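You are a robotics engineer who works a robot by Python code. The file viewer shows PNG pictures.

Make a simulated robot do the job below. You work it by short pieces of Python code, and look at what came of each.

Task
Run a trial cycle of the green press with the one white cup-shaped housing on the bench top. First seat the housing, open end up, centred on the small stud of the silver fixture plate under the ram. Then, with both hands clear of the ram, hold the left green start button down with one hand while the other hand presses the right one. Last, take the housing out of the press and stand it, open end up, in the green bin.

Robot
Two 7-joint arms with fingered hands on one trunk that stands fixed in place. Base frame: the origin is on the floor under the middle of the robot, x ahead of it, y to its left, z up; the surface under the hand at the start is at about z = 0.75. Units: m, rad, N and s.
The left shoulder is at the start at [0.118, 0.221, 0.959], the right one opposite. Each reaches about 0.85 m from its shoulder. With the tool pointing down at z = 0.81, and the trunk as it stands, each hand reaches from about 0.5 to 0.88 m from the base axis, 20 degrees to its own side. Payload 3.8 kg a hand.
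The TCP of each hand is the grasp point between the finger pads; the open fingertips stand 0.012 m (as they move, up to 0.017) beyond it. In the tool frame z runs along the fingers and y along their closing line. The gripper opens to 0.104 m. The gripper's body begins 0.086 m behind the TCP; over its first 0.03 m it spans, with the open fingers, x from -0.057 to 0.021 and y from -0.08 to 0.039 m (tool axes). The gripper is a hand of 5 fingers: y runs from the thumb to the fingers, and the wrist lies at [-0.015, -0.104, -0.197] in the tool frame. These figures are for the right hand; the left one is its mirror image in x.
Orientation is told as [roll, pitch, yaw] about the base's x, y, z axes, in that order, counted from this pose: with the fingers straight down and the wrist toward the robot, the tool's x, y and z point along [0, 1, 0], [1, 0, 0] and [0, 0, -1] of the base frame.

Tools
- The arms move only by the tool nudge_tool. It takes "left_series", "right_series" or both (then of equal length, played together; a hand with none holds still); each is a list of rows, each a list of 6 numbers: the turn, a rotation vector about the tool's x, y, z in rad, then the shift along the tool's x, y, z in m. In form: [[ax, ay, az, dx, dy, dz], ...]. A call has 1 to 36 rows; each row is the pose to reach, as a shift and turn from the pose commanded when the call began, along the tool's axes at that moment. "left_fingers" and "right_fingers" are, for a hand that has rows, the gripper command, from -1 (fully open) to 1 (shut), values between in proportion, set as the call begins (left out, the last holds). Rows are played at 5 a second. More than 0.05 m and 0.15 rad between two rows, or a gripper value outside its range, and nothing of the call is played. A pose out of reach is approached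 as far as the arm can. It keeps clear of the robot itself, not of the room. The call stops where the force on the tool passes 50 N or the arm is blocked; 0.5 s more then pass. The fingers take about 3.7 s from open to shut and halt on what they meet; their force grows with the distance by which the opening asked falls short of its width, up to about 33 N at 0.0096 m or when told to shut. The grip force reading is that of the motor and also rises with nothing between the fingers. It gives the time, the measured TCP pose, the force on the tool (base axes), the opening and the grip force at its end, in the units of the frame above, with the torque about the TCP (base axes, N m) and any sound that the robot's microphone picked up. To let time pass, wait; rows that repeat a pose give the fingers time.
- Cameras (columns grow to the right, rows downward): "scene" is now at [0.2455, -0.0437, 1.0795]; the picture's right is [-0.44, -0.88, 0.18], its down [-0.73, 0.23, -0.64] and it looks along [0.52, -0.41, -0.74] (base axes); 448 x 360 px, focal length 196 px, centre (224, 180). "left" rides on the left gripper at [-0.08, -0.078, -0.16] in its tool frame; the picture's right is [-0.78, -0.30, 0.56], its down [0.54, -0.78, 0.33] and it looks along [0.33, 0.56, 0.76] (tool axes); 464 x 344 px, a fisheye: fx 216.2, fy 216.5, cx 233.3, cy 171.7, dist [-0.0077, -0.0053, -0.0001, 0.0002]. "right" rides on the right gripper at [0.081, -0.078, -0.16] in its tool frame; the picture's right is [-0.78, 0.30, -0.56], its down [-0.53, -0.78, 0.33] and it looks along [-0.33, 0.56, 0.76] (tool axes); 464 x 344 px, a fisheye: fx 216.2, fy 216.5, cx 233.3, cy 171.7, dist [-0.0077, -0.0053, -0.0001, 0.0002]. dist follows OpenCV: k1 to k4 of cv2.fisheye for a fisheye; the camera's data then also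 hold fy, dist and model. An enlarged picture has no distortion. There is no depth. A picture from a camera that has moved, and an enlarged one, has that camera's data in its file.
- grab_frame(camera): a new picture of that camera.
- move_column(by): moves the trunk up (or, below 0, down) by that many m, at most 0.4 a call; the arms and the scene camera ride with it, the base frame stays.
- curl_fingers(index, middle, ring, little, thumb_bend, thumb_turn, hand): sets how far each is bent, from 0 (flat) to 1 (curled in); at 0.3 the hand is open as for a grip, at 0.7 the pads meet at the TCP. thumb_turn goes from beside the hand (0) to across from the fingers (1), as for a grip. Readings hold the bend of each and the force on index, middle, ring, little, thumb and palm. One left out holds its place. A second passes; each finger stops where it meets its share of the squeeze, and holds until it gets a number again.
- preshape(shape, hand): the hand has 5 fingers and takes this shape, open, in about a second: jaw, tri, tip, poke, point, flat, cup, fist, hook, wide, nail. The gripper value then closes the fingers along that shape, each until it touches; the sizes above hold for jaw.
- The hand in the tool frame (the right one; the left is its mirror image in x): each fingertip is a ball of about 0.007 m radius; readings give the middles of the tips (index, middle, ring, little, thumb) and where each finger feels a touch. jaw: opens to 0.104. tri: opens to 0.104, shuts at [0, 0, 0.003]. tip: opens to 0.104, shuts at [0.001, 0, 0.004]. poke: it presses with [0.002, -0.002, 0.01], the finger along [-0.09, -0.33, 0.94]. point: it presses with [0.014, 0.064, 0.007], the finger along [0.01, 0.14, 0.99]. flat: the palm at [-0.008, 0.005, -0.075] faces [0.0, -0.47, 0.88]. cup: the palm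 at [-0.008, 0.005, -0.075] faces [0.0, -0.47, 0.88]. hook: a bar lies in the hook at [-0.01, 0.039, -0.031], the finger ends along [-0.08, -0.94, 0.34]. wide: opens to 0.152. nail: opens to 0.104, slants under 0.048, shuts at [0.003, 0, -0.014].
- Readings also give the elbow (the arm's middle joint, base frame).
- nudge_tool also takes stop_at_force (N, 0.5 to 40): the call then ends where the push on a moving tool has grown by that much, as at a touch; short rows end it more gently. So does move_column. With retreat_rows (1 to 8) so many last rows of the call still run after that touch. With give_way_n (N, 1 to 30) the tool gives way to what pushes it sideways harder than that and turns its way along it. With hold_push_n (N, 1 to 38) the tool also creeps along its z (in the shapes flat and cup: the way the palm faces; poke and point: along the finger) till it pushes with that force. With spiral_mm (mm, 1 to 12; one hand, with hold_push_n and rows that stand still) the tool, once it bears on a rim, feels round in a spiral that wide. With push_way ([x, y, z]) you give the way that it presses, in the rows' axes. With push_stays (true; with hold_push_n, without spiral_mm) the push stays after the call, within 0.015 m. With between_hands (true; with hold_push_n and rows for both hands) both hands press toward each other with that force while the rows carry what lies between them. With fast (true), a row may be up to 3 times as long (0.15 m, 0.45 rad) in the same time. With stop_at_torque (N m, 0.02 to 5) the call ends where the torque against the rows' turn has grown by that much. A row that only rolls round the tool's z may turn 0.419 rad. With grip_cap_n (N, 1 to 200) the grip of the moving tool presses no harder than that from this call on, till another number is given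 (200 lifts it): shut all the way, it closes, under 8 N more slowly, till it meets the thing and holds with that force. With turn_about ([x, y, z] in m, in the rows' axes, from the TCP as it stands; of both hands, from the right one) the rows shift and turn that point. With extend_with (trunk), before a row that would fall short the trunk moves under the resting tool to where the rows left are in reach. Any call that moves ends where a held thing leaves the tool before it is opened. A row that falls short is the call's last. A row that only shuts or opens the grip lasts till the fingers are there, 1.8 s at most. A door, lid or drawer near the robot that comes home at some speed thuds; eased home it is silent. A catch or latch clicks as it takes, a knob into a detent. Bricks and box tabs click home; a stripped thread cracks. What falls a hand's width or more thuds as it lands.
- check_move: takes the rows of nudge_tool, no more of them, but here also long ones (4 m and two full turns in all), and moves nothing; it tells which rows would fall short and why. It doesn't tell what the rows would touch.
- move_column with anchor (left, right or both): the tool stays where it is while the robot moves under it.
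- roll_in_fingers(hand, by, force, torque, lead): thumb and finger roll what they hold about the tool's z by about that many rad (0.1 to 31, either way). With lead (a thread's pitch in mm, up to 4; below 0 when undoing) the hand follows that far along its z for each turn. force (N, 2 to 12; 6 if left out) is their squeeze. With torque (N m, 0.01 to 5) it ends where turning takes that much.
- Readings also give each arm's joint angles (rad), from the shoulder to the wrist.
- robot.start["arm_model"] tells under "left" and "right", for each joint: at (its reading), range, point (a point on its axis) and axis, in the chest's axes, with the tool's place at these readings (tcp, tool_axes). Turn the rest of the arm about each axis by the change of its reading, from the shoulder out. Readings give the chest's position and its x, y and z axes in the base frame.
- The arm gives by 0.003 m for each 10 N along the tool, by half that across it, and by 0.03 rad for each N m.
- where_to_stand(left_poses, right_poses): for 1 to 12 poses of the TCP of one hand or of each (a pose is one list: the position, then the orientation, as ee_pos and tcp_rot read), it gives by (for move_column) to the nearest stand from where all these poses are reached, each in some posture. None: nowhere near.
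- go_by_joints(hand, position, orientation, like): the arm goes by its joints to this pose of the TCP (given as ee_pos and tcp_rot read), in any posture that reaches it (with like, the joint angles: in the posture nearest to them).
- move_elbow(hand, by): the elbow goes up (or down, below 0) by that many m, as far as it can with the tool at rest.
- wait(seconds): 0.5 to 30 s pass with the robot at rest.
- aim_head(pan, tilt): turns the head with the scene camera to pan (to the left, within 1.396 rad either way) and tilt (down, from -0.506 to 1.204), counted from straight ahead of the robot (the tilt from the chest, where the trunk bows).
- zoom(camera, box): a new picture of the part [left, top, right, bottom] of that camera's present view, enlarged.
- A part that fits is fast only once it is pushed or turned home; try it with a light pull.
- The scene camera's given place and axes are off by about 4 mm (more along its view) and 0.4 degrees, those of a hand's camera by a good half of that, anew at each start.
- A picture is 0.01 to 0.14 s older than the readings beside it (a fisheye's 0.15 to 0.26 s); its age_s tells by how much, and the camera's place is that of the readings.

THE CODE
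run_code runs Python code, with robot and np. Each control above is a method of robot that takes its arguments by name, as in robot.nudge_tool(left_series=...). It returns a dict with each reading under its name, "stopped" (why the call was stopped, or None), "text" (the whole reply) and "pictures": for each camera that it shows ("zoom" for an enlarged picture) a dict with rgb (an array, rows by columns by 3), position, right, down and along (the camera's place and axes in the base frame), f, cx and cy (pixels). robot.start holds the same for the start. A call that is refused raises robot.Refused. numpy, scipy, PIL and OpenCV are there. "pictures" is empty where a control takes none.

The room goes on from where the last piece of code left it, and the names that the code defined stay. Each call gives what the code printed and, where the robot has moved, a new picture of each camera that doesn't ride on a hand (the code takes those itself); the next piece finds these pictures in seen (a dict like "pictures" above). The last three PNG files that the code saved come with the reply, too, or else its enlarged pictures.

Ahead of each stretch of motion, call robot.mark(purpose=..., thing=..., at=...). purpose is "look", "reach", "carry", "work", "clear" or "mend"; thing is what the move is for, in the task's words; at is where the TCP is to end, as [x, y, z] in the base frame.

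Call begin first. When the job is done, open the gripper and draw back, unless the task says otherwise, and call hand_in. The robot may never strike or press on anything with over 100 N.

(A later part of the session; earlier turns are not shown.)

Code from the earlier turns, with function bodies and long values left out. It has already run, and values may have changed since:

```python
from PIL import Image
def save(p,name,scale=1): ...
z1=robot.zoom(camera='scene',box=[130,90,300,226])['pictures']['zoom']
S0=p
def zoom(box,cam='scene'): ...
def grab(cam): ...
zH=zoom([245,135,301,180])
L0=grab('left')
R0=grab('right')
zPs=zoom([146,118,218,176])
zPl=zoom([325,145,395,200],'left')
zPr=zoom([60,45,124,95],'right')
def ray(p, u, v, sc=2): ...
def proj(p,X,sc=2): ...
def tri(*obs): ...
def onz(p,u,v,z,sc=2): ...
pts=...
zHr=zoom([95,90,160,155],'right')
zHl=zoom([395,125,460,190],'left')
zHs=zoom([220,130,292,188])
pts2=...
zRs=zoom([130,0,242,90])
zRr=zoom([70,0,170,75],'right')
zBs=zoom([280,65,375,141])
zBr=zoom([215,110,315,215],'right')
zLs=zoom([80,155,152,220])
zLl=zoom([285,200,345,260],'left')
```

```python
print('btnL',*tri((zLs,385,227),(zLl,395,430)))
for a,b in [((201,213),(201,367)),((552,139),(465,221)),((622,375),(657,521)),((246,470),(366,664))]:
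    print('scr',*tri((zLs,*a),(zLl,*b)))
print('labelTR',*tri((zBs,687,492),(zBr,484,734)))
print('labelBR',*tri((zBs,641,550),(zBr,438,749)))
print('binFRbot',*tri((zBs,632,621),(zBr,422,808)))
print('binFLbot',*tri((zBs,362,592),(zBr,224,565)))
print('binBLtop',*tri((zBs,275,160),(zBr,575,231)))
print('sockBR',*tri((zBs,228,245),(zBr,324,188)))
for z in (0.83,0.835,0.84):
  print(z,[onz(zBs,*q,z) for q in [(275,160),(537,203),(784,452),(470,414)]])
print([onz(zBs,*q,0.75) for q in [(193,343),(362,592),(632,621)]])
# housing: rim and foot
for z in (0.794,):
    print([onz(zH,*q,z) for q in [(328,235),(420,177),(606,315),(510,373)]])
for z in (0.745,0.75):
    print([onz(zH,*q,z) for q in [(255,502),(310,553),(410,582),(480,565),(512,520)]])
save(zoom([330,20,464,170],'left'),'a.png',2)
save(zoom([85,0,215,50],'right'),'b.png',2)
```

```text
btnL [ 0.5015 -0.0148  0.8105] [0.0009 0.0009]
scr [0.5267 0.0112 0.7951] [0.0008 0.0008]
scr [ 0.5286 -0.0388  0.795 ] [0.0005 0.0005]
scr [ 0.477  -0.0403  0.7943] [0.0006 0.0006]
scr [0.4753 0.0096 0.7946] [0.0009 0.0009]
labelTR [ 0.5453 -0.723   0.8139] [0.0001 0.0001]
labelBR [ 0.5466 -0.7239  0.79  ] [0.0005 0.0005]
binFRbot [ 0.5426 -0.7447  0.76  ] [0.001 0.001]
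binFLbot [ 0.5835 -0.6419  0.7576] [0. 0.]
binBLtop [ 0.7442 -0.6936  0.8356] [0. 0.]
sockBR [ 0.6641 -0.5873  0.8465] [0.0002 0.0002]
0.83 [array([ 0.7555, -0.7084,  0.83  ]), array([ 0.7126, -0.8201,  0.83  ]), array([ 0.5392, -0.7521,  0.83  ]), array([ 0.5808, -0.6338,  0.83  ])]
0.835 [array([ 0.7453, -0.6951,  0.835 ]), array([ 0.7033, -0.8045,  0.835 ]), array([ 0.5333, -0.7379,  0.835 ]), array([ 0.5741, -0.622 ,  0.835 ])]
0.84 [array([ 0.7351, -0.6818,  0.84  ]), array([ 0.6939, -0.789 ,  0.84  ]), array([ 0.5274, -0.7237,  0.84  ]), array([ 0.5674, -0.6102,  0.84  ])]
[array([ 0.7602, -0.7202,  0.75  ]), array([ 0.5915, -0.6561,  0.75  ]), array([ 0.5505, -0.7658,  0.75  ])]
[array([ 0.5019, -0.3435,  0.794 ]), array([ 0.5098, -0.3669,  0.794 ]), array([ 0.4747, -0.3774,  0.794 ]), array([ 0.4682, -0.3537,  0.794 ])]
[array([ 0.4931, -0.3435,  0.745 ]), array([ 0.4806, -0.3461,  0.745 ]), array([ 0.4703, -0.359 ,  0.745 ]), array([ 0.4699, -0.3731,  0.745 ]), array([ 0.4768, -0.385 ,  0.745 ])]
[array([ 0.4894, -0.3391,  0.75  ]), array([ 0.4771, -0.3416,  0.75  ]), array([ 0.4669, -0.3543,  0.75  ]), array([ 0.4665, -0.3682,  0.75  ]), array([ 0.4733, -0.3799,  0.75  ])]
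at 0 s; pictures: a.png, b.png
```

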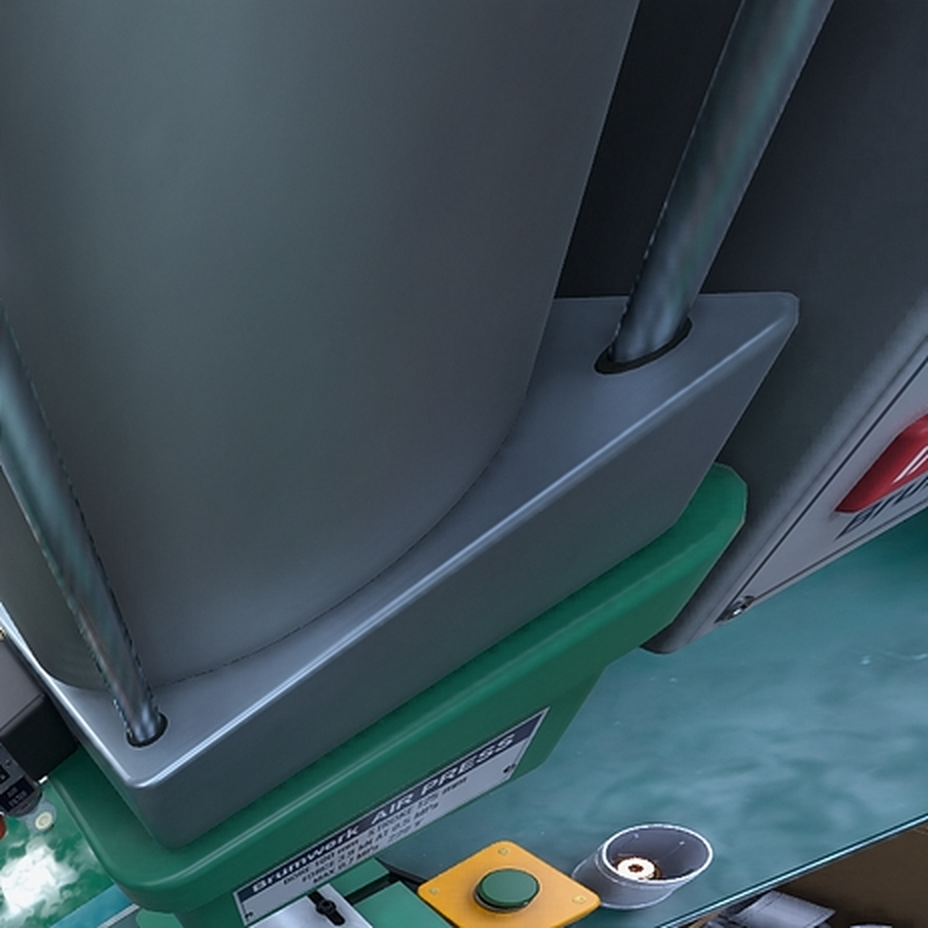

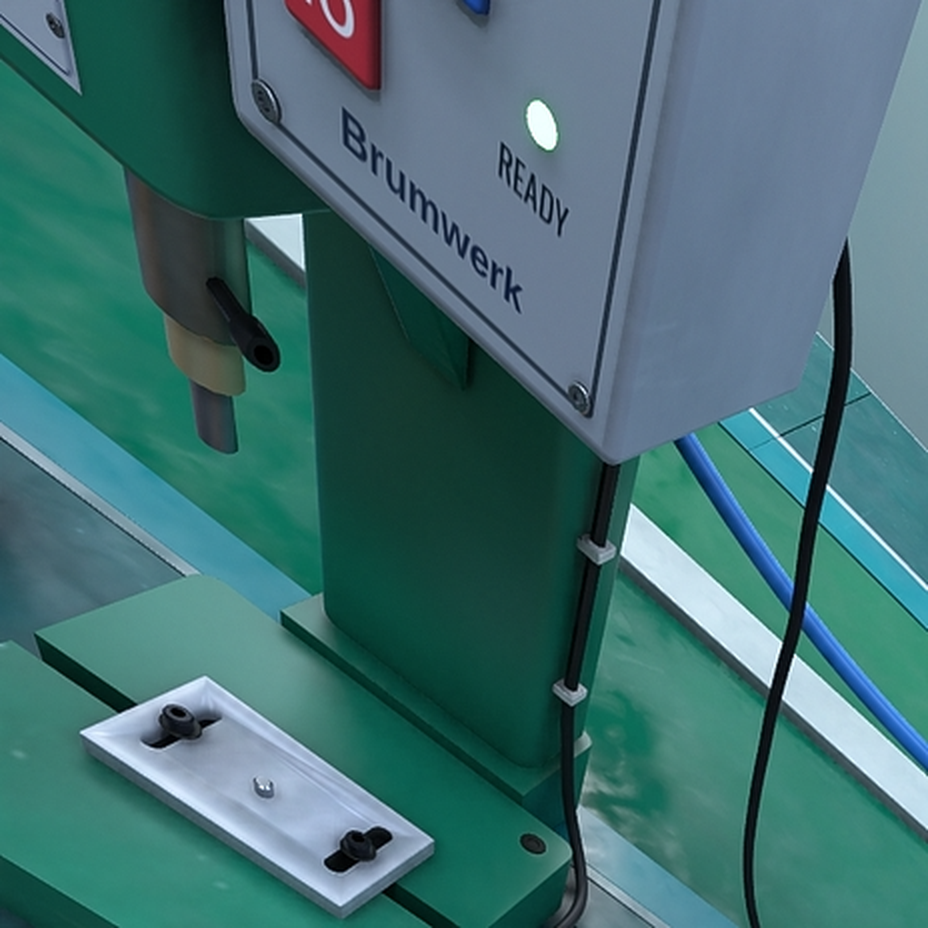

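```python
zCl=zoom([330,20,464,170],'left'); zCr=zoom([85,0,215,50],'right')
print('cbox screw',*tri((zCl,738,607),(zCr,580,398)))
print('cbox corner',*tri((zCl,660,652),(zCr,610,462)))
print('rivet',*tri((zCl,509,769),(zCr,55,24)))
robot.mark(purpose='look',thing='green press',at=[0.3229,-0.5016,1.0569])
r=robot.aim_head(pan=-0.494,tilt=0.08)
S1=grab('scene'); print({k:v for k,v in S1.items() if k!='rgb'})
save(S1,'a.png',3)
```

```text
cbox screw [ 0.5103 -0.2766  1.0554] [0.0137 0.0137]
cbox corner [ 0.5216 -0.2777  1.0377] [0.0178 0.0178]
rivet [ 0.4851 -0.192   1.0648] [0.0009 0.0009]
{'position': array([ 0.2617, -0.0442,  1.116 ]), 'right': array([-0.4376, -0.8806,  0.1817]), 'down': array([-0.4487,  0.0388, -0.8928]), 'along': array([ 0.7792, -0.4722, -0.4121]), 'f': 195.7, 'cx': 224.0, 'cy': 180.0, 'age_s': 0.028}
at 1 s; pictures: scene, a.png
```

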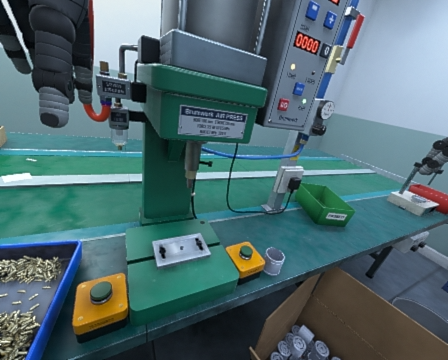

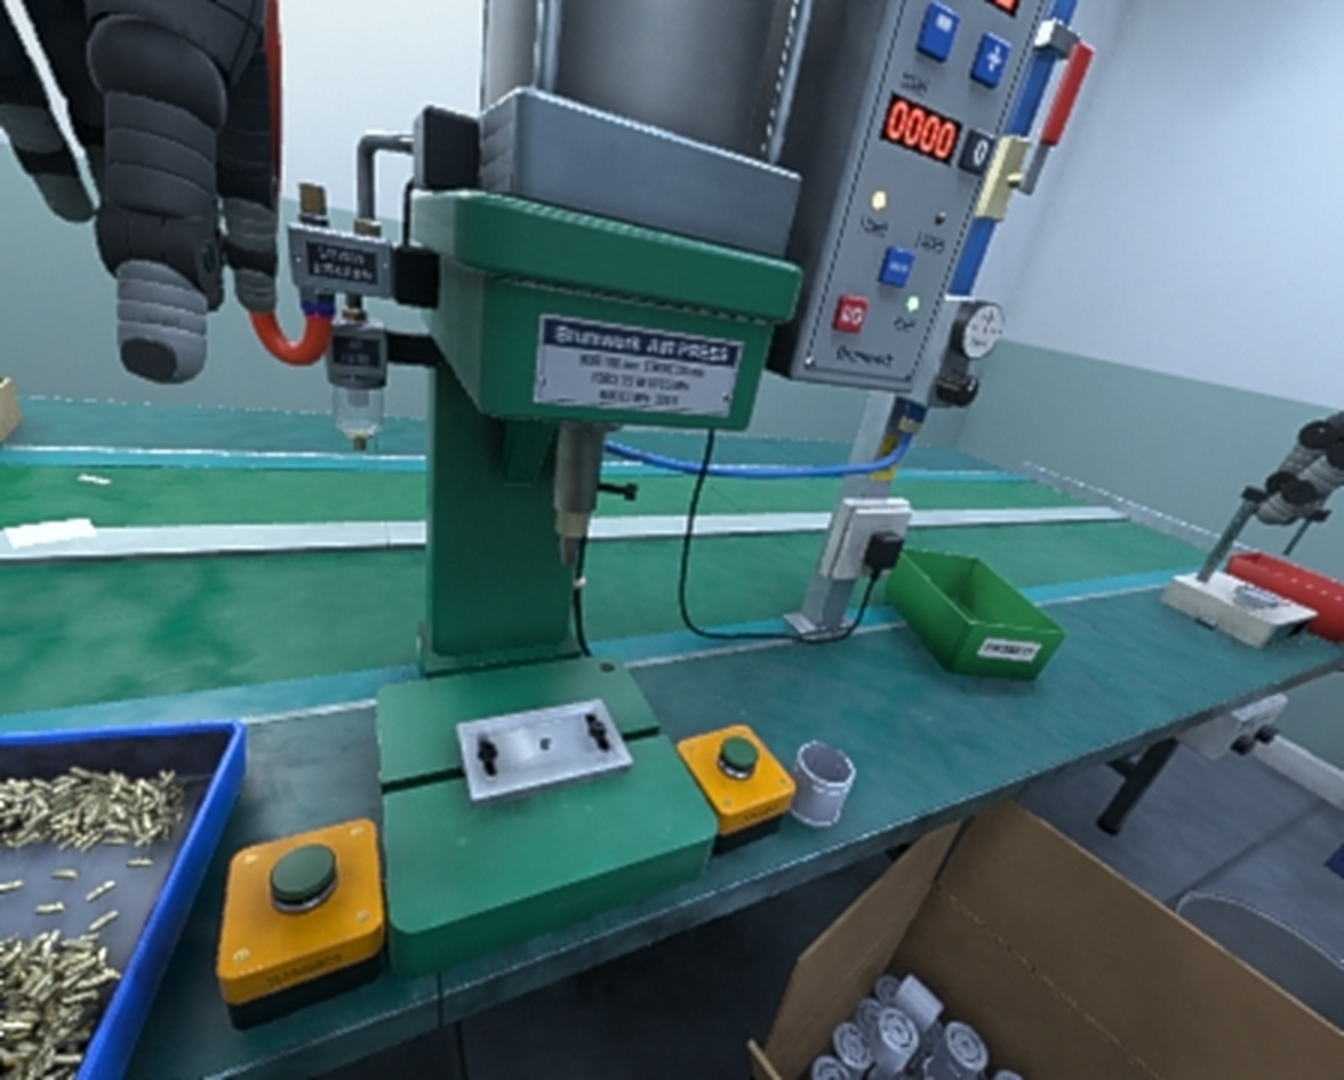

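```python
zC1=zoom([215,0,385,137]); save(zC1,'a.png',2)
zC2=zoom([130,50,290,200]); save(zC2,'b.png',2)
zP1=zoom([146,220,218,278]); save(zP1,'c.png',2)
print(r['text'])
```

```text
time: 1.3
left_ee_pos: [0.4977, -0.0074, 1.0788]
left_tcp_rot: [0.001, 0.001, 0.001]
left_contact_force: [-0.9, -0.8, -0.4]
left_torque: [-0.02, 0.01, 0.0]
left_finger_gap: 0.1038
left_gripper_force: 0.0
left_shape: jaw
left_bend: [0.3, 0.3, 0.3, 0.3, 0.3, 0.97]
left_finger forces: [0.0, 0.0, 0.1, 0.0, 0.0, 0.0]
left_fingertips: [[-0.0058, 0.0588, 0.0027], [0.0111, 0.0592, 0.0039], [0.028, 0.0595, 0.0], [0.0431, 0.0567, -0.0183], [0.0001, -0.059, 0.0019]]
left_joint angles: [2.403, 0.293, -1.072, 1.62, 1.375, -2.011, 1.234]
left_elbow: [0.3718, 0.2808, 1.0935]
right_ee_pos: [0.323, -0.5015, 1.0569]
right_tcp_rot: [0.0, 0.0, 0.0]
right_contact_force: [0.5, -0.5, -0.4]
right_torque: [-0.01, -0.01, 0.0]
right_finger_gap: 0.1036
right_gripper_force: 0.1
right_shape: jaw
right_bend: [0.3, 0.3, 0.3, 0.3, 0.3, 0.97]
right_finger forces: [0.1, 0.0, 0.1, 0.1, 0.0, 0.1]
right_fingertips: [[0.006, 0.058, 0.0033], [-0.0108, 0.0592, 0.0041], [-0.0284, 0.0596, -0.0003], [-0.0432, 0.0575, -0.0193], [-0.0002, -0.0594, 0.0016]]
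right_joint angles: [-0.808, 1.339, 2.313, 1.813, 1.759, -2.011, 0.077]
right_elbow: [0.0666, -0.5099, 0.9626]
trunk travel left (down, up): [-0.067, 0.389]
chest position: [0.0813, -0.0005, 0.9737]
chest axes: [[0.9235, 0.0, -0.3836], [0.0, 1.0, 0.0001], [0.3836, -0.0001, 0.9235]]
head pan, tilt: [-0.494, 0.082]
at 1 s; pictures: a.png, b.png, c.png
```

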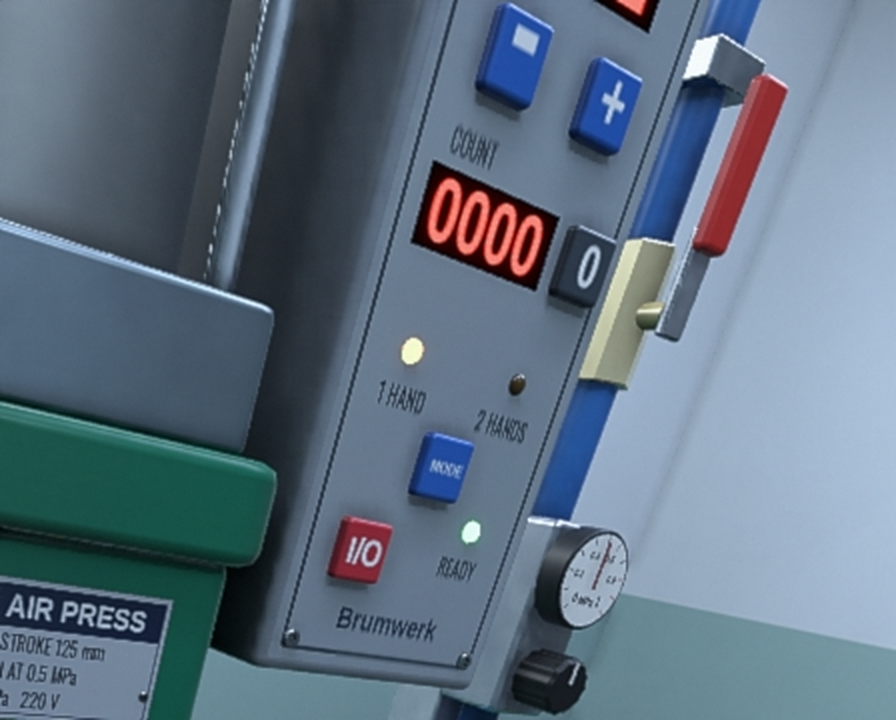

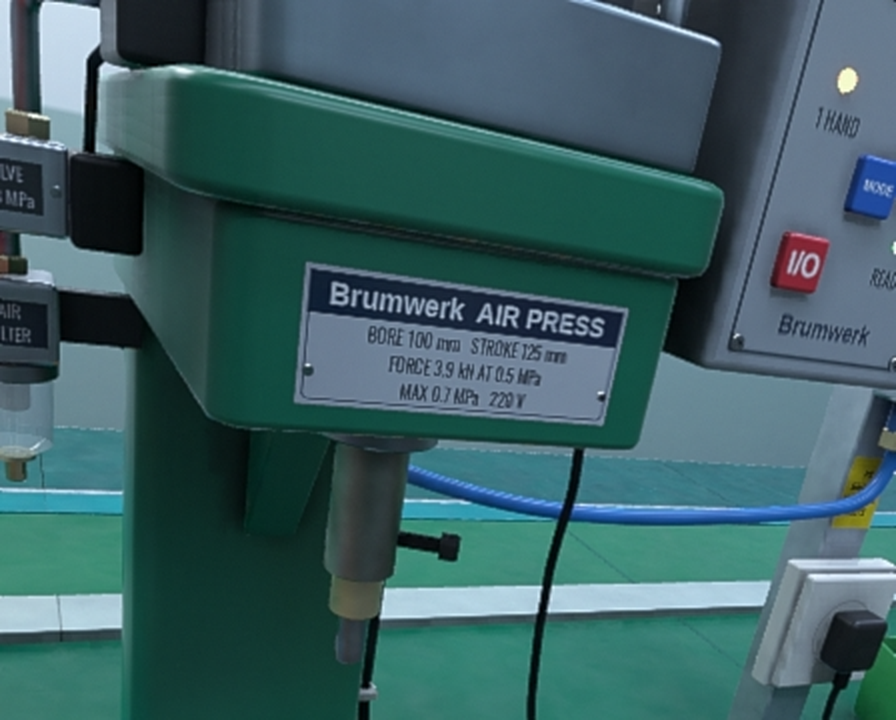

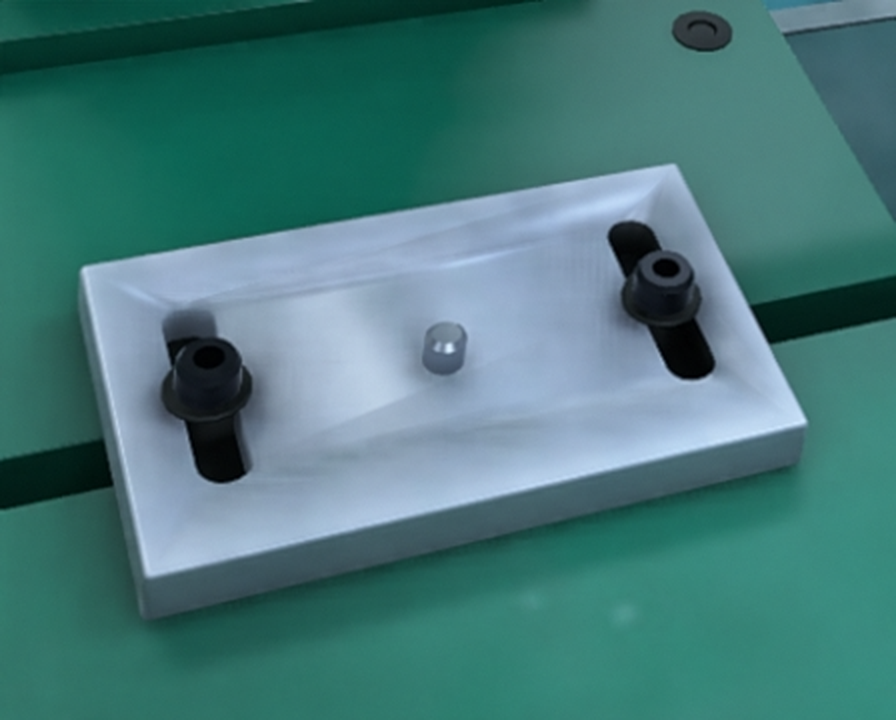

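```python
from scipy.spatial.transform import Rotation as Rot, Slerp
from scipy.optimize import least_squares
for q in (S0,S1,zH,zPs,zHs,zRs,zBs,zLs,zC1,zC2,zP1,z1): q['cam']='scene'
for q in (L0,zPl,zHl,zLl,zCl): q['cam']='left'
for q in (R0,zPr,zHr,zRr,zBr,zCr): q['cam']='right'
OBS={k:list(v) for k,v in pts.items()}
for k in ('scrBL','scrFL','scrFR','scrBR','btnR'): OBS[k]=list(pts2[k])
for k,uv in dict(stud=(445,334),FL=(145,579),FR=(806,421),BR=(675,164),BL=(80,268),boltL=(209,357),boltR=(666,267),spot2=(624,614)).items(): OBS[k].append((zP1,*uv))
OBS['btnL']=[(zLs,385,227),(zLl,395,430)]
for i,(a,b) in enumerate([((201,213),(201,367)),((552,139),(465,221)),((622,375),(657,521)),((246,470),(366,664))]): OBS['ls%d'%i]=[(zLs,*a),(zLl,*b)]
OBS['labTR']=[(zBs,687,492),(zBr,484,734)];OBS['labBR']=[(zBs,641,550),(zBr,438,749)]
OBS['cbL']=[(zC1,291,637),(zCr,265,101),(zCl,738,607)]
OBS['cbR']=[(zC1,464,660),(zCr,580,398)]
OBS['ready']=[(zC1,471,532),(zCr,541,125)]
OBS['rivR']=[(zC2,602,396),(zCr,55,24),(zCl,509,769)]
OBS['rivL']=[(zC2,308,370),(zPl,245,383)]
OBS['bolt3']=[(zPs,693,49),(zP1,702,30),(zCr,533,843)]
CAL={c:np.zeros(6) for c in ('scene','left','right')}
def cor(p,cal=None):
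    e=(cal or CAL)[p['cam']]
    R=np.stack([p['right'],p['down'],p['along']],1)
    q=dict(p); q['position']=p['position']+R@e[:3]; R2=R@Rot.from_rotvec(e[3:]).as_matrix()
    q['right'],q['down'],q['along']=R2.T; return q
SIG={'scene':np.array([.003,.003,.005,.005,.005,.005]),'left':np.array([.0017,.0017,.0028,.0028,.0028,.0028]),'right':np.array([.0017,.0017,.0028,.0028,.0028,.0028])}
def bundle(verbose=True):
    global CAL,PT
    keys=list(OBS); X0=np.array([tri(*OBS[k])[0] for k in keys])
    def unpack(x): return {c:x[6*i:6*i+6] for i,c in enumerate(SIG)},x[18:].reshape(-1,3)
    def res(x,rep=False):
        cal,X=unpack(x); out=[cal[c]/SIG[c] for c in SIG]; cache={}
        for k,Xk in zip(keys,X):
            es=[]
            for (p,u,v,*sc) in OBS[k]:
                if id(p) not in cache: cache[id(p)]=cor(p,cal)
                o,d=ray(cache[id(p)],u,v,*sc); w=Xk-o; e=np.cross(w,d); out.append(e/0.0004); es.append(np.linalg.norm(e)*1000)
            if rep: print(k,Xk,np.round(es,2))
        P=dict(zip(keys,X))
        out.append(np.array([P['FL'][2]-P['BR'][2],P['FR'][2]-P['BL'][2],P['scrFL'][2]-P['ls3'][2],P['scrBL'][2]-P['ls2'][2]])/0.0005)
        return np.concatenate(out)
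    sol=least_squares(res,np.r_[np.zeros(18),X0.ravel()],loss='soft_l1',x_scale=0.001,f_scale=2)
    CAL,X=unpack(sol.x); PT=dict(zip(keys,X))
    if verbose: res(sol.x,True); print(CAL)
bundle()
def T(*obs): return tri(*[(cor(o[0]),)+tuple(o[1:]) for o in obs])
print('rim',*T(*pts2['rim']))
print('ramtip',*T((zRs,432,572),(zRr,411,428),(zC2,348,658)))
print('screw',*T((zRs,634,300),(zRr,457,340),(zC2,458,547)))
print('cbox corner',*T((zC1,466,688),(zCr,610,462)))
def onx(p,u,v,x,sc=2):
    o,d=ray(cor(p),u,v,sc); return o+d*(x-o[0])/d[0]
xf=PT['rivR'][0]
print('head',onx(zC2,215,424,xf),onx(zC2,636,448,xf),onx(zC2,185,190,xf-.008),onx(zC2,708,275,xf-.008))
```

```text
stud [ 0.554  -0.1535  0.8074] [0.14 0.22 0.19 0.18]
FL [ 0.5248 -0.1009  0.8009] [0.21 0.14 0.11 0.11]
FR [ 0.525  -0.2083  0.8011] [0.31 0.07 0.2  0.1 ]
BR [ 0.5907 -0.2083  0.8012] [0.15 0.14 0.1 ]
BL [ 0.5908 -0.101   0.8012] [0.07 0.06 0.02]
boltL [ 0.5577 -0.1155  0.8092] [0.22 0.17 0.12 0.24]
boltR [ 0.5575 -0.1935  0.8093] [0.17 0.19 0.14 0.07]
spot1 [ 0.5048 -0.092   0.7915] [0.08 0.14 0.16]
spot2 [ 0.5047 -0.1702  0.7916] [0.03 0.05 0.08 0.1 ]
scrBL [ 0.5309 -0.2588  0.7946] [0.1  0.16 0.11]
scrFL [ 0.479  -0.2615  0.7946] [0.09 0.2  0.2 ]
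scrFR [ 0.4815 -0.3116  0.7945] [0.19 0.24 0.08]
scrBR [ 0.5335 -0.3088  0.7946] [0.05 0.05]
btnR [ 0.5065 -0.2851  0.8101] [0.07 0.24 0.26]
btnL [ 0.4993 -0.0142  0.8104] [0.16 0.16]
ls0 [0.5246 0.0119 0.7948] [0.04 0.04]
ls1 [ 0.5265 -0.0381  0.7948] [0.05 0.05]
ls2 [ 0.4746 -0.0398  0.7947] [0.06 0.05]
ls3 [0.473  0.0102 0.7946] [0.11 0.09]
labTR [ 0.5503 -0.7297  0.8078] [0.14 0.14]
labBR [ 0.5515 -0.7304  0.7837] [0.17 0.17]
cbL [ 0.4836 -0.2338  1.0865] [0.18 0.21 0.25]
cbR [ 0.4839 -0.3     1.0864] [0.15 0.15]
ready [ 0.4839 -0.2859  1.1202] [0.03 0.03]
rivR [ 0.4839 -0.1921  1.0674] [0.03 0.17 0.16]
rivL [ 0.4839 -0.1091  1.0672] [0.08 0.08]
bolt3 [ 0.638  -0.2326  0.7926] [0.06 0.1  0.16]
{'scene': array([ 0.0015,  0.0019,  0.0016,  0.0013, -0.0048, -0.0012]), 'left': array([-0.0015,  0.0009, -0.003 , -0.0015,  0.0005,  0.0007]), 'right': array([ 0.0009, -0.0009, -0.0027, -0.0021,  0.0004,  0.0023])}
rim [ 0.4876 -0.3585  0.7938] [0.0004 0.0005 0.0002]
ramtip [ 0.5543 -0.1535  0.9487] [0.0001 0.0002 0.0001]
screw [ 0.5398 -0.1835  0.9988] [0.0003 0.0003 0.0001]
cbox corner [ 0.4863 -0.3074  1.0783] [0.0001 0.0001]
head [ 0.4839 -0.0885  1.0528] [ 0.4839 -0.2076  1.0533] [ 0.4759 -0.079   1.1022] [ 0.4759 -0.2115  1.1033]
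at 1 s; pictures: none, as the robot has not moved
```

```python
from scipy.ndimage import map_coordinates, gaussian_filter
from PIL import ImageDraw
def circ(c,r,n=72,R=np.eye(3)):
    a=np.linspace(0,2*np.pi,n,endpoint=False); return np.array(c)+(r*np.stack([np.cos(a),np.sin(a),0*a],1))@R.T
def ridge_pts(p,c,r,w=0.003,R=np.eye(3),n=72):
    q=cor(p); g=gaussian_filter(p['rgb'].astype(float).min(2),0.7); out=[]
    rr=np.linspace(r-w,r+w,61)
    UV=np.array([proj(q,circ(c,x,n,R),1) for x in rr])
    V=map_coordinates(g,[UV[...,1],UV[...,0]],order=1)
    i=V.argmax(0); j=np.arange(n)
    return UV[i,j],V[i,j]
def fit_rim(views,c,r,free_tilt=False,w=0.003,thr=170,fix_r=False):
    x=np.r_[c,r,0,0]
    for it in range(3):
        R=Rot.from_rotvec([x[4],x[5],0]).as_matrix(); rays=[]
        for p in views:
            uv,val=ridge_pts(p,x[:3],x[3],w/(it+1),R); q=cor(p)
            rays+=[ray(q,u,v,1) for (u,v),a in zip(uv,val) if a>thr]
        O=np.array([a for a,b in rays]);D=np.array([b for a,b in rays])
        def res(x):
            n=Rot.from_rotvec([x[4],x[5],0]).as_matrix()[:,2]
            t=((x[:3]-O)@n)/(D@n); P=O+D*t[:,None]
            return np.r_[(np.linalg.norm(P-x[:3],axis=1)-x[3])/0.0002,x[4:]/(0.1 if free_tilt else 1e-5),(x[3]-r)/(1e-6 if fix_r else 1)]
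        s=least_squares(res,x,loss='cauchy',x_scale=0.001); x=s.x
    return x,len(O),np.median(abs(s.fun))*0.2
fr=fit_rim([zHs,zHl,zHr,zH],[0.4876,-0.3585,0.7938],0.0215,True); print(fr)
fr=fit_rim([zHs,zHl,zHr,zH],[0.4876,-0.3585,0.7938],0.0215); print(fr)
HC=fr[0][:3]; RR=fr[0][3]
def overlay(p,curves,name,sc=2):
    im=Image.fromarray(p['rgb']).resize((p['rgb'].shape[1]*sc,p['rgb'].shape[0]*sc),Image.LANCZOS); d=ImageDraw.Draw(im)
    for X,col in curves:
        for u,v in np.atleast_2d(proj(cor(p),X,sc)): d.ellipse([u-1.2,v-1.2,u+1.2,v+1.2],fill=col)
    im.save(name)
# foot: lower silhouette points
F=[(zH,310,553),(zH,360,573),(zH,410,582),(zH,460,574),(zH,495,553),(zHr,504,745),(zHr,545,800),(zHr,630,828),(zHr,690,812),(zHl,510,531),(zHl,570,522),(zHl,460,526)]
def res(x): return [np.linalg.norm(onz(cor(p),u,v,x[0])[:2]-HC[:2])-x[1] for p,u,v in F]
s=least_squares(res,[0.75,0.023]); print(s.x,s.fun)
ZB,RF=s.x
cv=[(circ(HC,RR),'red'),(circ([HC[0],HC[1],ZB],RF),'yellow')]
overlay(zH,cv,'a.png');overlay(zHr,cv,'b.png')
```

```text
(array([ 0.4882, -0.3588,  0.7934,  0.0207, -0.0022,  0.0004]), 276, np.float64(0.10188841098976097))
(array([ 0.4882, -0.3588,  0.7934,  0.0207, -0.    ,  0.    ]), 276, np.float64(0.10997997899332701))
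[0.7501 0.0232] [-0.     -0.0001  0.0003  0.0003  0.0006 -0.0003 -0.0003 -0.0003 -0.0002
 -0.0002  0.0002 -0.0001]
at 1 s; pictures: a.png, b.png
```

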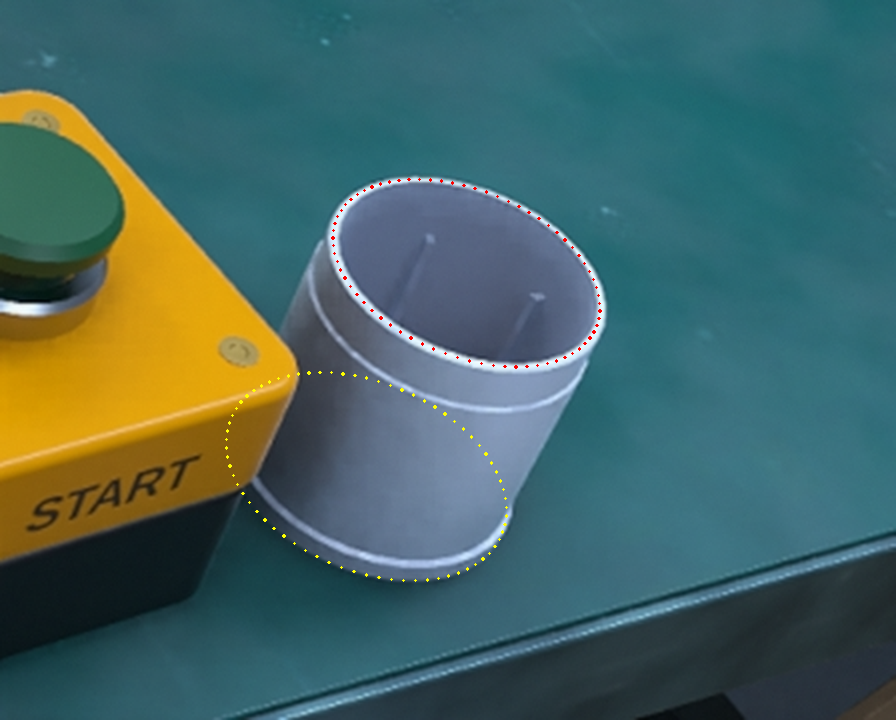

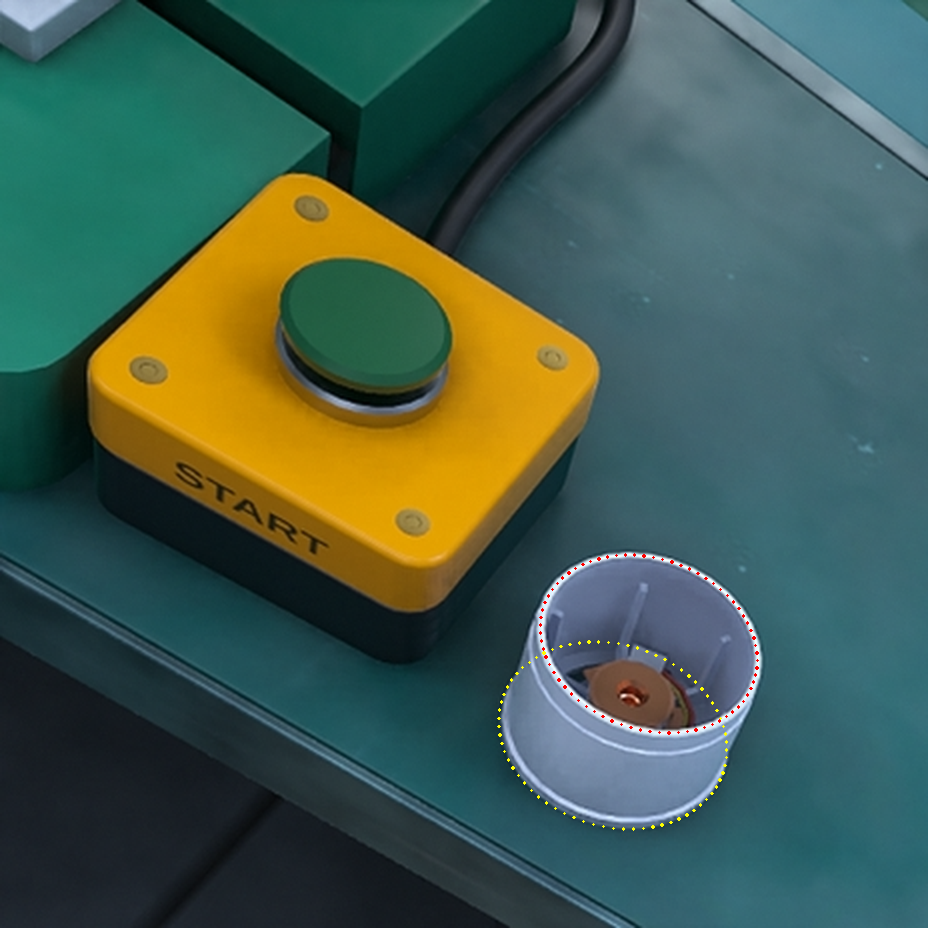

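```python
RB=np.array([[0,1,0],[1,0,0],[0,0,-1.]]).T
def Rof(rpy): return Rot.from_euler('xyz',rpy).as_matrix()@RB
def rpy_of(R): return Rot.from_matrix(R@RB.T).as_euler('xyz')
def Rd(r,p,y): return Rof(np.radians([r,p,y]))
ST=dict(r)
def pose(h,st=None):
    st=st or ST; return np.array(st[h+'_ee_pos']),Rof(st[h+'_tcp_rot'])
CMD={h:pose(h) for h in('left','right')}
def rel(h,P,R):
    p0,R0_=CMD[h]; return [float(x) for x in np.r_[Rot.from_matrix(R0_.T@R).as_rotvec(),R0_.T@(np.array(P)-p0)]]
AM=robot.start['arm_model']
def fk(h,q,st=None):
    st=st or ST; m=AM[h]; R=np.eye(3); t=np.zeros(3); P=[]
    for i in range(7):
        a=np.array(m['axis'][i]);a/=np.linalg.norm(a); c=np.array(m['point'][i]); P.append(R@c+t)
        Ri=Rot.from_rotvec(a*(q[i]-m['at'][i])).as_matrix(); t=t+R@(c-Ri@c); R=R@Ri
    C=np.array(st['chest axes']).T; c0=np.array(st['chest position'])
    return C@(R@m['tcp']+t)+c0, C@R@np.array(m['tool_axes']).T, np.array(P)@C.T+c0
for h in('left','right'):
    a,b,c=fk(h,ST[h+'_joint angles']); print(a,b,c,sep='\n')
def chk(h,*ps):
    o=robot.check_move(**{h+'_series':[rel(h,*p) for p in ps]}); return o
for roll,yaw in [(30,0),(30,-20),(30,20),(40,-10)]:
    o=chk('right',([0.48,-0.40,0.88],Rd(roll,0,yaw)),([0.488,-0.359,0.78],Rd(roll,0,yaw)),([0.488,-0.359,0.87],Rd(roll,0,yaw)),([0.554,-0.1535,0.86],Rd(roll,0,yaw)),([0.554,-0.1535,0.83],Rd(roll,0,yaw)))
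    print(roll,yaw,o['text'])
print(o)
```

```text
[ 0.4964 -0.0075  1.0796]
[[-0.0012  1.     -0.0001]
 [ 1.      0.0013  0.0001]
 [ 0.     -0.0001 -1.    ]]
[[0.1179 0.1517 0.9586]
 [0.1179 0.2207 0.9586]
 [0.1939 0.246  0.9942]
 [0.3718 0.2801 1.0935]
 [0.3957 0.1978 1.1608]
 [0.3921 0.0074 1.2768]
 [0.4252 0.0074 1.2329]]
[ 0.3214 -0.5023  1.0571]
[[ 0.0012  1.      0.0003]
 [ 1.     -0.0011 -0.    ]
 [ 0.      0.0003 -1.    ]]
[[ 0.1179 -0.1525  0.9587]
 [ 0.1179 -0.2215  0.9587]
 [ 0.0992 -0.3068  0.9514]
 [ 0.068  -0.5107  0.9607]
 [ 0.1134 -0.5326  1.0574]
 [ 0.2169 -0.5172  1.2544]
 [ 0.25   -0.5172  1.2104]]
30 0 every row is in reach
right fingertips at the last pose, as now bent (base frame): [[0.611, -0.147, 0.83], [0.612, -0.161, 0.821], [0.612, -0.178, 0.816], [0.61, -0.201, 0.825], [0.494, -0.153, 0.828]]
30 -20 every row is in reach
right fingertips at the last pose, as now bent (base frame): [[0.61, -0.167, 0.83], [0.606, -0.181, 0.821], [0.6, -0.197, 0.816], [0.591, -0.217, 0.825], [0.498, -0.133, 0.828]]
30 20 every row is in reach
right fingertips at the last pose, as now bent (base frame): [[0.605, -0.128, 0.83], [0.611, -0.141, 0.821], [0.617, -0.156, 0.816], [0.623, -0.178, 0.825], [0.497, -0.173, 0.828]]
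40 -10 every row is in reach
right fingertips at the last pose, as now bent (base frame): [[0.611, -0.157, 0.832], [0.61, -0.17, 0.82], [0.607, -0.185, 0.812], [0.601, -0.208, 0.817], [0.495, -0.142, 0.828]]
{'stopped': None, 'text': 'every row is in reach\nright fingertips at the last pose, as now bent (base frame): [[0.611, -0.157, 0.832], [0.61, -0.17, 0.82], [0.607, -0.185, 0.812], [0.601, -0.208, 0.817], [0.495, -0.142, 0.828]]', 'every row is in reach': '', 'right fingertips at the last pose, as now bent (base frame)': [[0.611, -0.157, 0.832], [0.61, -0.17, 0.82], [0.607, -0.185, 0.812], [0.601, -0.208, 0.817], [0.495, -0.142, 0.828]], 'pictures': {}}
at 1 s; pictures: scene
```

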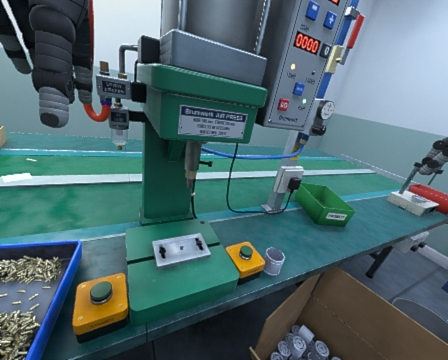

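```python
def show(st,h):
    print('t',st['time'],'stopped',st['stopped'])
    for k,v in st.items():
        if k.startswith(h+'_') or k.startswith('chest') or (not k.startswith(('left_','right_')) and k not in('text','pictures','time','stopped','head pan, tilt','trunk travel left (down, up)')): print(' ',k,v)
robot.mark(purpose='reach',thing='white cup-shaped housing',at=[0.488,-0.359,0.782])
ST=robot.preshape(shape='tri',hand='right'); show(ST,'right')
save(grab('right'),'a.png',2)
for z in (0.828,0.83,0.835):
  print(z,[onz(cor(zBs),*q,z) for q in [(275,160),(537,203),(784,452),(470,414)]])
print([onz(cor(zBs),*q,0.75) for q in [(193,343),(362,592),(632,621)]])
print('binBLtop',*T((zBs,275,160),(zBr,575,231)))
```

```text
t 2.2 stopped None
  right_ee_pos [0.3229, -0.5015, 1.0569]
  right_tcp_rot [0.0, 0.0, -0.002]
  right_contact_force [1.0, -0.6, 0.2]
  right_torque [-0.01, 0.01, 0.0]
  right_finger_gap 0.1022
  right_gripper_force 0.1
  right_shape tri
  right_bend [0.31, 0.3, 0.91, 0.92, 0.3, 0.97]
  right_finger forces [0.0, 0.1, 0.0, 0.0, 0.1, 0.0]
  right_fingertips [[0.0076, 0.0587, 0.0027], [-0.0089, 0.0586, 0.0046], [-0.0261, -0.0078, -0.0491], [-0.0371, -0.0092, -0.0562], [-0.0002, -0.0594, 0.0016]]
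  right_joint angles [-0.808, 1.339, 2.313, 1.815, 1.759, -2.011, 0.079]
  right_elbow [0.0666, -0.5099, 0.9626]
  chest position [0.0812, -0.0005, 0.9737]
  chest axes [[0.9235, 0.0, -0.3836], [0.0, 1.0, 0.0001], [0.3836, -0.0001, 0.9235]]
0.828 [array([ 0.7558, -0.7051,  0.828 ]), array([ 0.7129, -0.8156,  0.828 ]), array([ 0.5399, -0.7482,  0.828 ]), array([ 0.5812, -0.6312,  0.828 ])]
0.83 [array([ 0.7517, -0.6998,  0.83  ]), array([ 0.7092, -0.8094,  0.83  ]), array([ 0.5375, -0.7426,  0.83  ]), array([ 0.5785, -0.6265,  0.83  ])]
0.835 [array([ 0.7415, -0.6866,  0.835 ]), array([ 0.6998, -0.7939,  0.835 ]), array([ 0.5316, -0.7285,  0.835 ]), array([ 0.5718, -0.6147,  0.835 ])]
[array([ 0.758 , -0.7131,  0.75  ]), array([ 0.5903, -0.6499,  0.75  ]), array([ 0.5498, -0.7581,  0.75  ])]
binBLtop [ 0.7522 -0.6999  0.8303] [0.0005 0.0005]
at 2 s; pictures: scene, a.png
```

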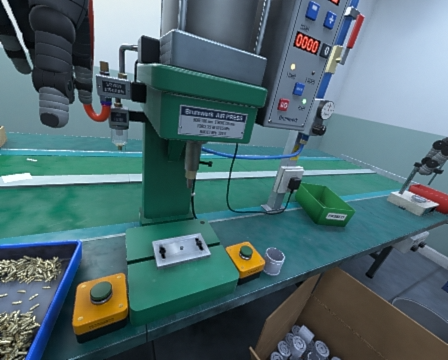

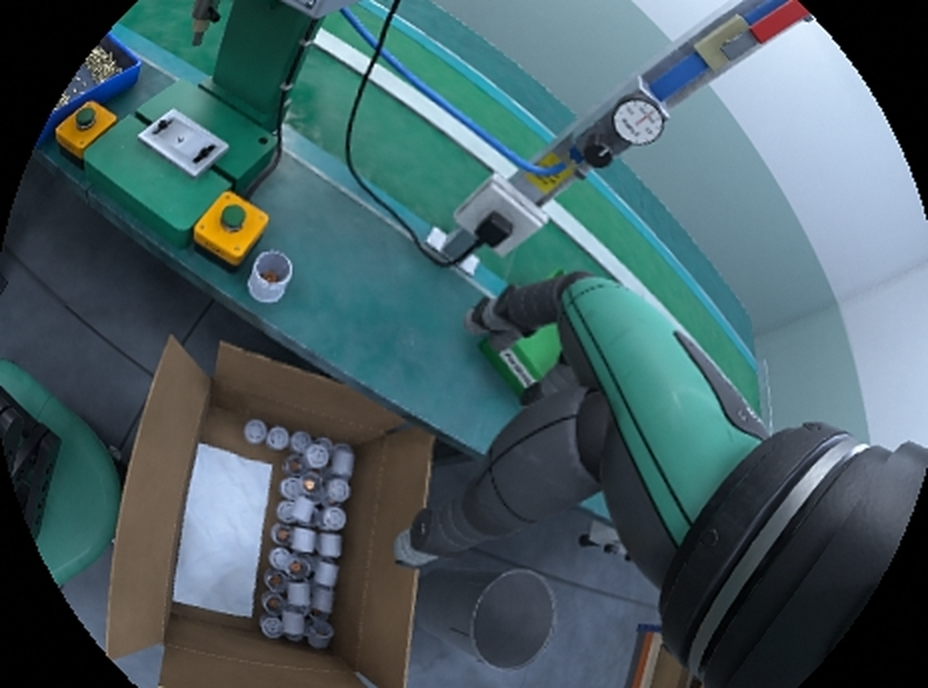

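```python
from scipy.interpolate import BSpline
def path(h,wps,step=0.04,astep=0.12,n=None,start=None):
    """smooth B-spline from the commanded pose past the waypoints to the last one; eased in and out"""
    W=[start or CMD[h]]+list(wps); P=np.array([w[0] for w in W],float)
    R0_=W[0][1]; V=np.array([Rot.from_matrix(R0_.T@w[1]).as_rotvec() for w in W])
    k=min(2,len(W)-1); m=len(W); t=np.r_[[0]*k,np.linspace(0,1,m-k+1),[1]*k]
    sp=BSpline(t,np.c_[P,V],k); u=np.linspace(0,1,600); Y=sp(u)
    d=np.maximum(np.linalg.norm(np.diff(Y[:,:3],axis=0),axis=1)/step,np.linalg.norm(np.diff(Y[:,3:],axis=0),axis=1)/astep)+1e-9
    s=np.r_[0,np.cumsum(d)]
    N=n or max(2,int(np.ceil(s[-1]+1.9)))
    w=np.array([min(1,(i+1)/3,(N-i)/3) for i in range(N)]); f=np.cumsum(w)/w.sum()
    Y=sp(np.interp(f*s[-1],s,u))
    return [(y[:3],R0_@Rot.from_rotvec(y[3:]).as_matrix()) for y in Y]
def play(check=True,**kw):
    global ST
    args={}; ends={}
    for h in('left','right'):
        if h in kw:
            ps=kw.pop(h); args[h+'_series']=[rel(h,*p) for p in ps]; ends[h]=ps[-1]
    if check:
        c=robot.check_move(**args)
        if not c['text'].startswith('every row is in reach'): print('NOT PLAYED',c['text']); return None
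    ST=robot.nudge_tool(**args,**kw)
    for h in ends:
        m=pose(h); e=m[0]-ends[h][0]; ea=Rot.from_matrix(m[1]@ends[h][1].T).as_rotvec()
        print(h,'rows',len(args[h+'_series']),'err',e,ea)
        CMD[h]=(np.array(ends[h][0],float),ends[h][1]) if (ST['stopped'] is None and 'hold_push_n' not in kw) else m
        show(ST,h)
    return ST
RG=Rd(35,0,-10); G=np.array([HC[0],HC[1],0.776]); PG=G-0.008*RG[:,2]
PRE=PG-0.03*RG[:,2]+[0,0,0.035]
print(PG,PRE)
robot.mark(purpose='reach',thing='white cup-shaped housing',at=PG.tolist())
play(right=path('right',[(PRE+[-0.015,-0.03,0.08],RG),(PRE,RG)]),right_fingers=-0.45)
R1=grab('right');R1['cam']='right';save(R1,'a.png',2)
S2=grab('scene');S2['cam']='scene';save(S2,'b.png',3)
```

```text
[ 0.4874 -0.3633  0.7826] [ 0.4844 -0.3803  0.8421]
right rows 10 err [ 0.0001 -0.0019 -0.0012] [-0.0007  0.0011  0.0015]
t 4.6 stopped None
  right_ee_pos [0.4845, -0.3822, 0.8409]
  right_tcp_rot [0.61, 0.001, -0.173]
  right_contact_force [-0.3, -0.9, -0.4]
  right_torque [-0.01, 0.01, 0.01]
  right_finger_gap 0.0753
  right_gripper_force 0.1
  right_shape tri
  right_bend [0.41, 0.41, 0.95, 0.96, 0.42, 0.99]
  right_finger forces [0.0, 0.0, 0.0, 0.0, 0.0, 0.0]
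  right_fingertips [[0.0089, 0.0447, 0.0042], [-0.009, 0.0445, 0.0034], [-0.025, -0.0067, -0.0547], [-0.0365, -0.008, -0.0628], [-0.0008, -0.0459, 0.0029]]
  right_joint angles [-0.834, 1.173, 1.429, 2.101, 1.852, -0.981, 0.461]
  right_elbow [0.0388, -0.5022, 0.9263]
  right joints allow a turn about the tool's z of [3.142, -2.967]
  chest position [0.0816, 0.0003, 0.9739]
  chest axes [[0.923, 0.0, -0.3848], [0.0, 1.0, 0.0001], [0.3848, -0.0001, 0.923]]
at 5 s; pictures: scene, a.png, b.png
```

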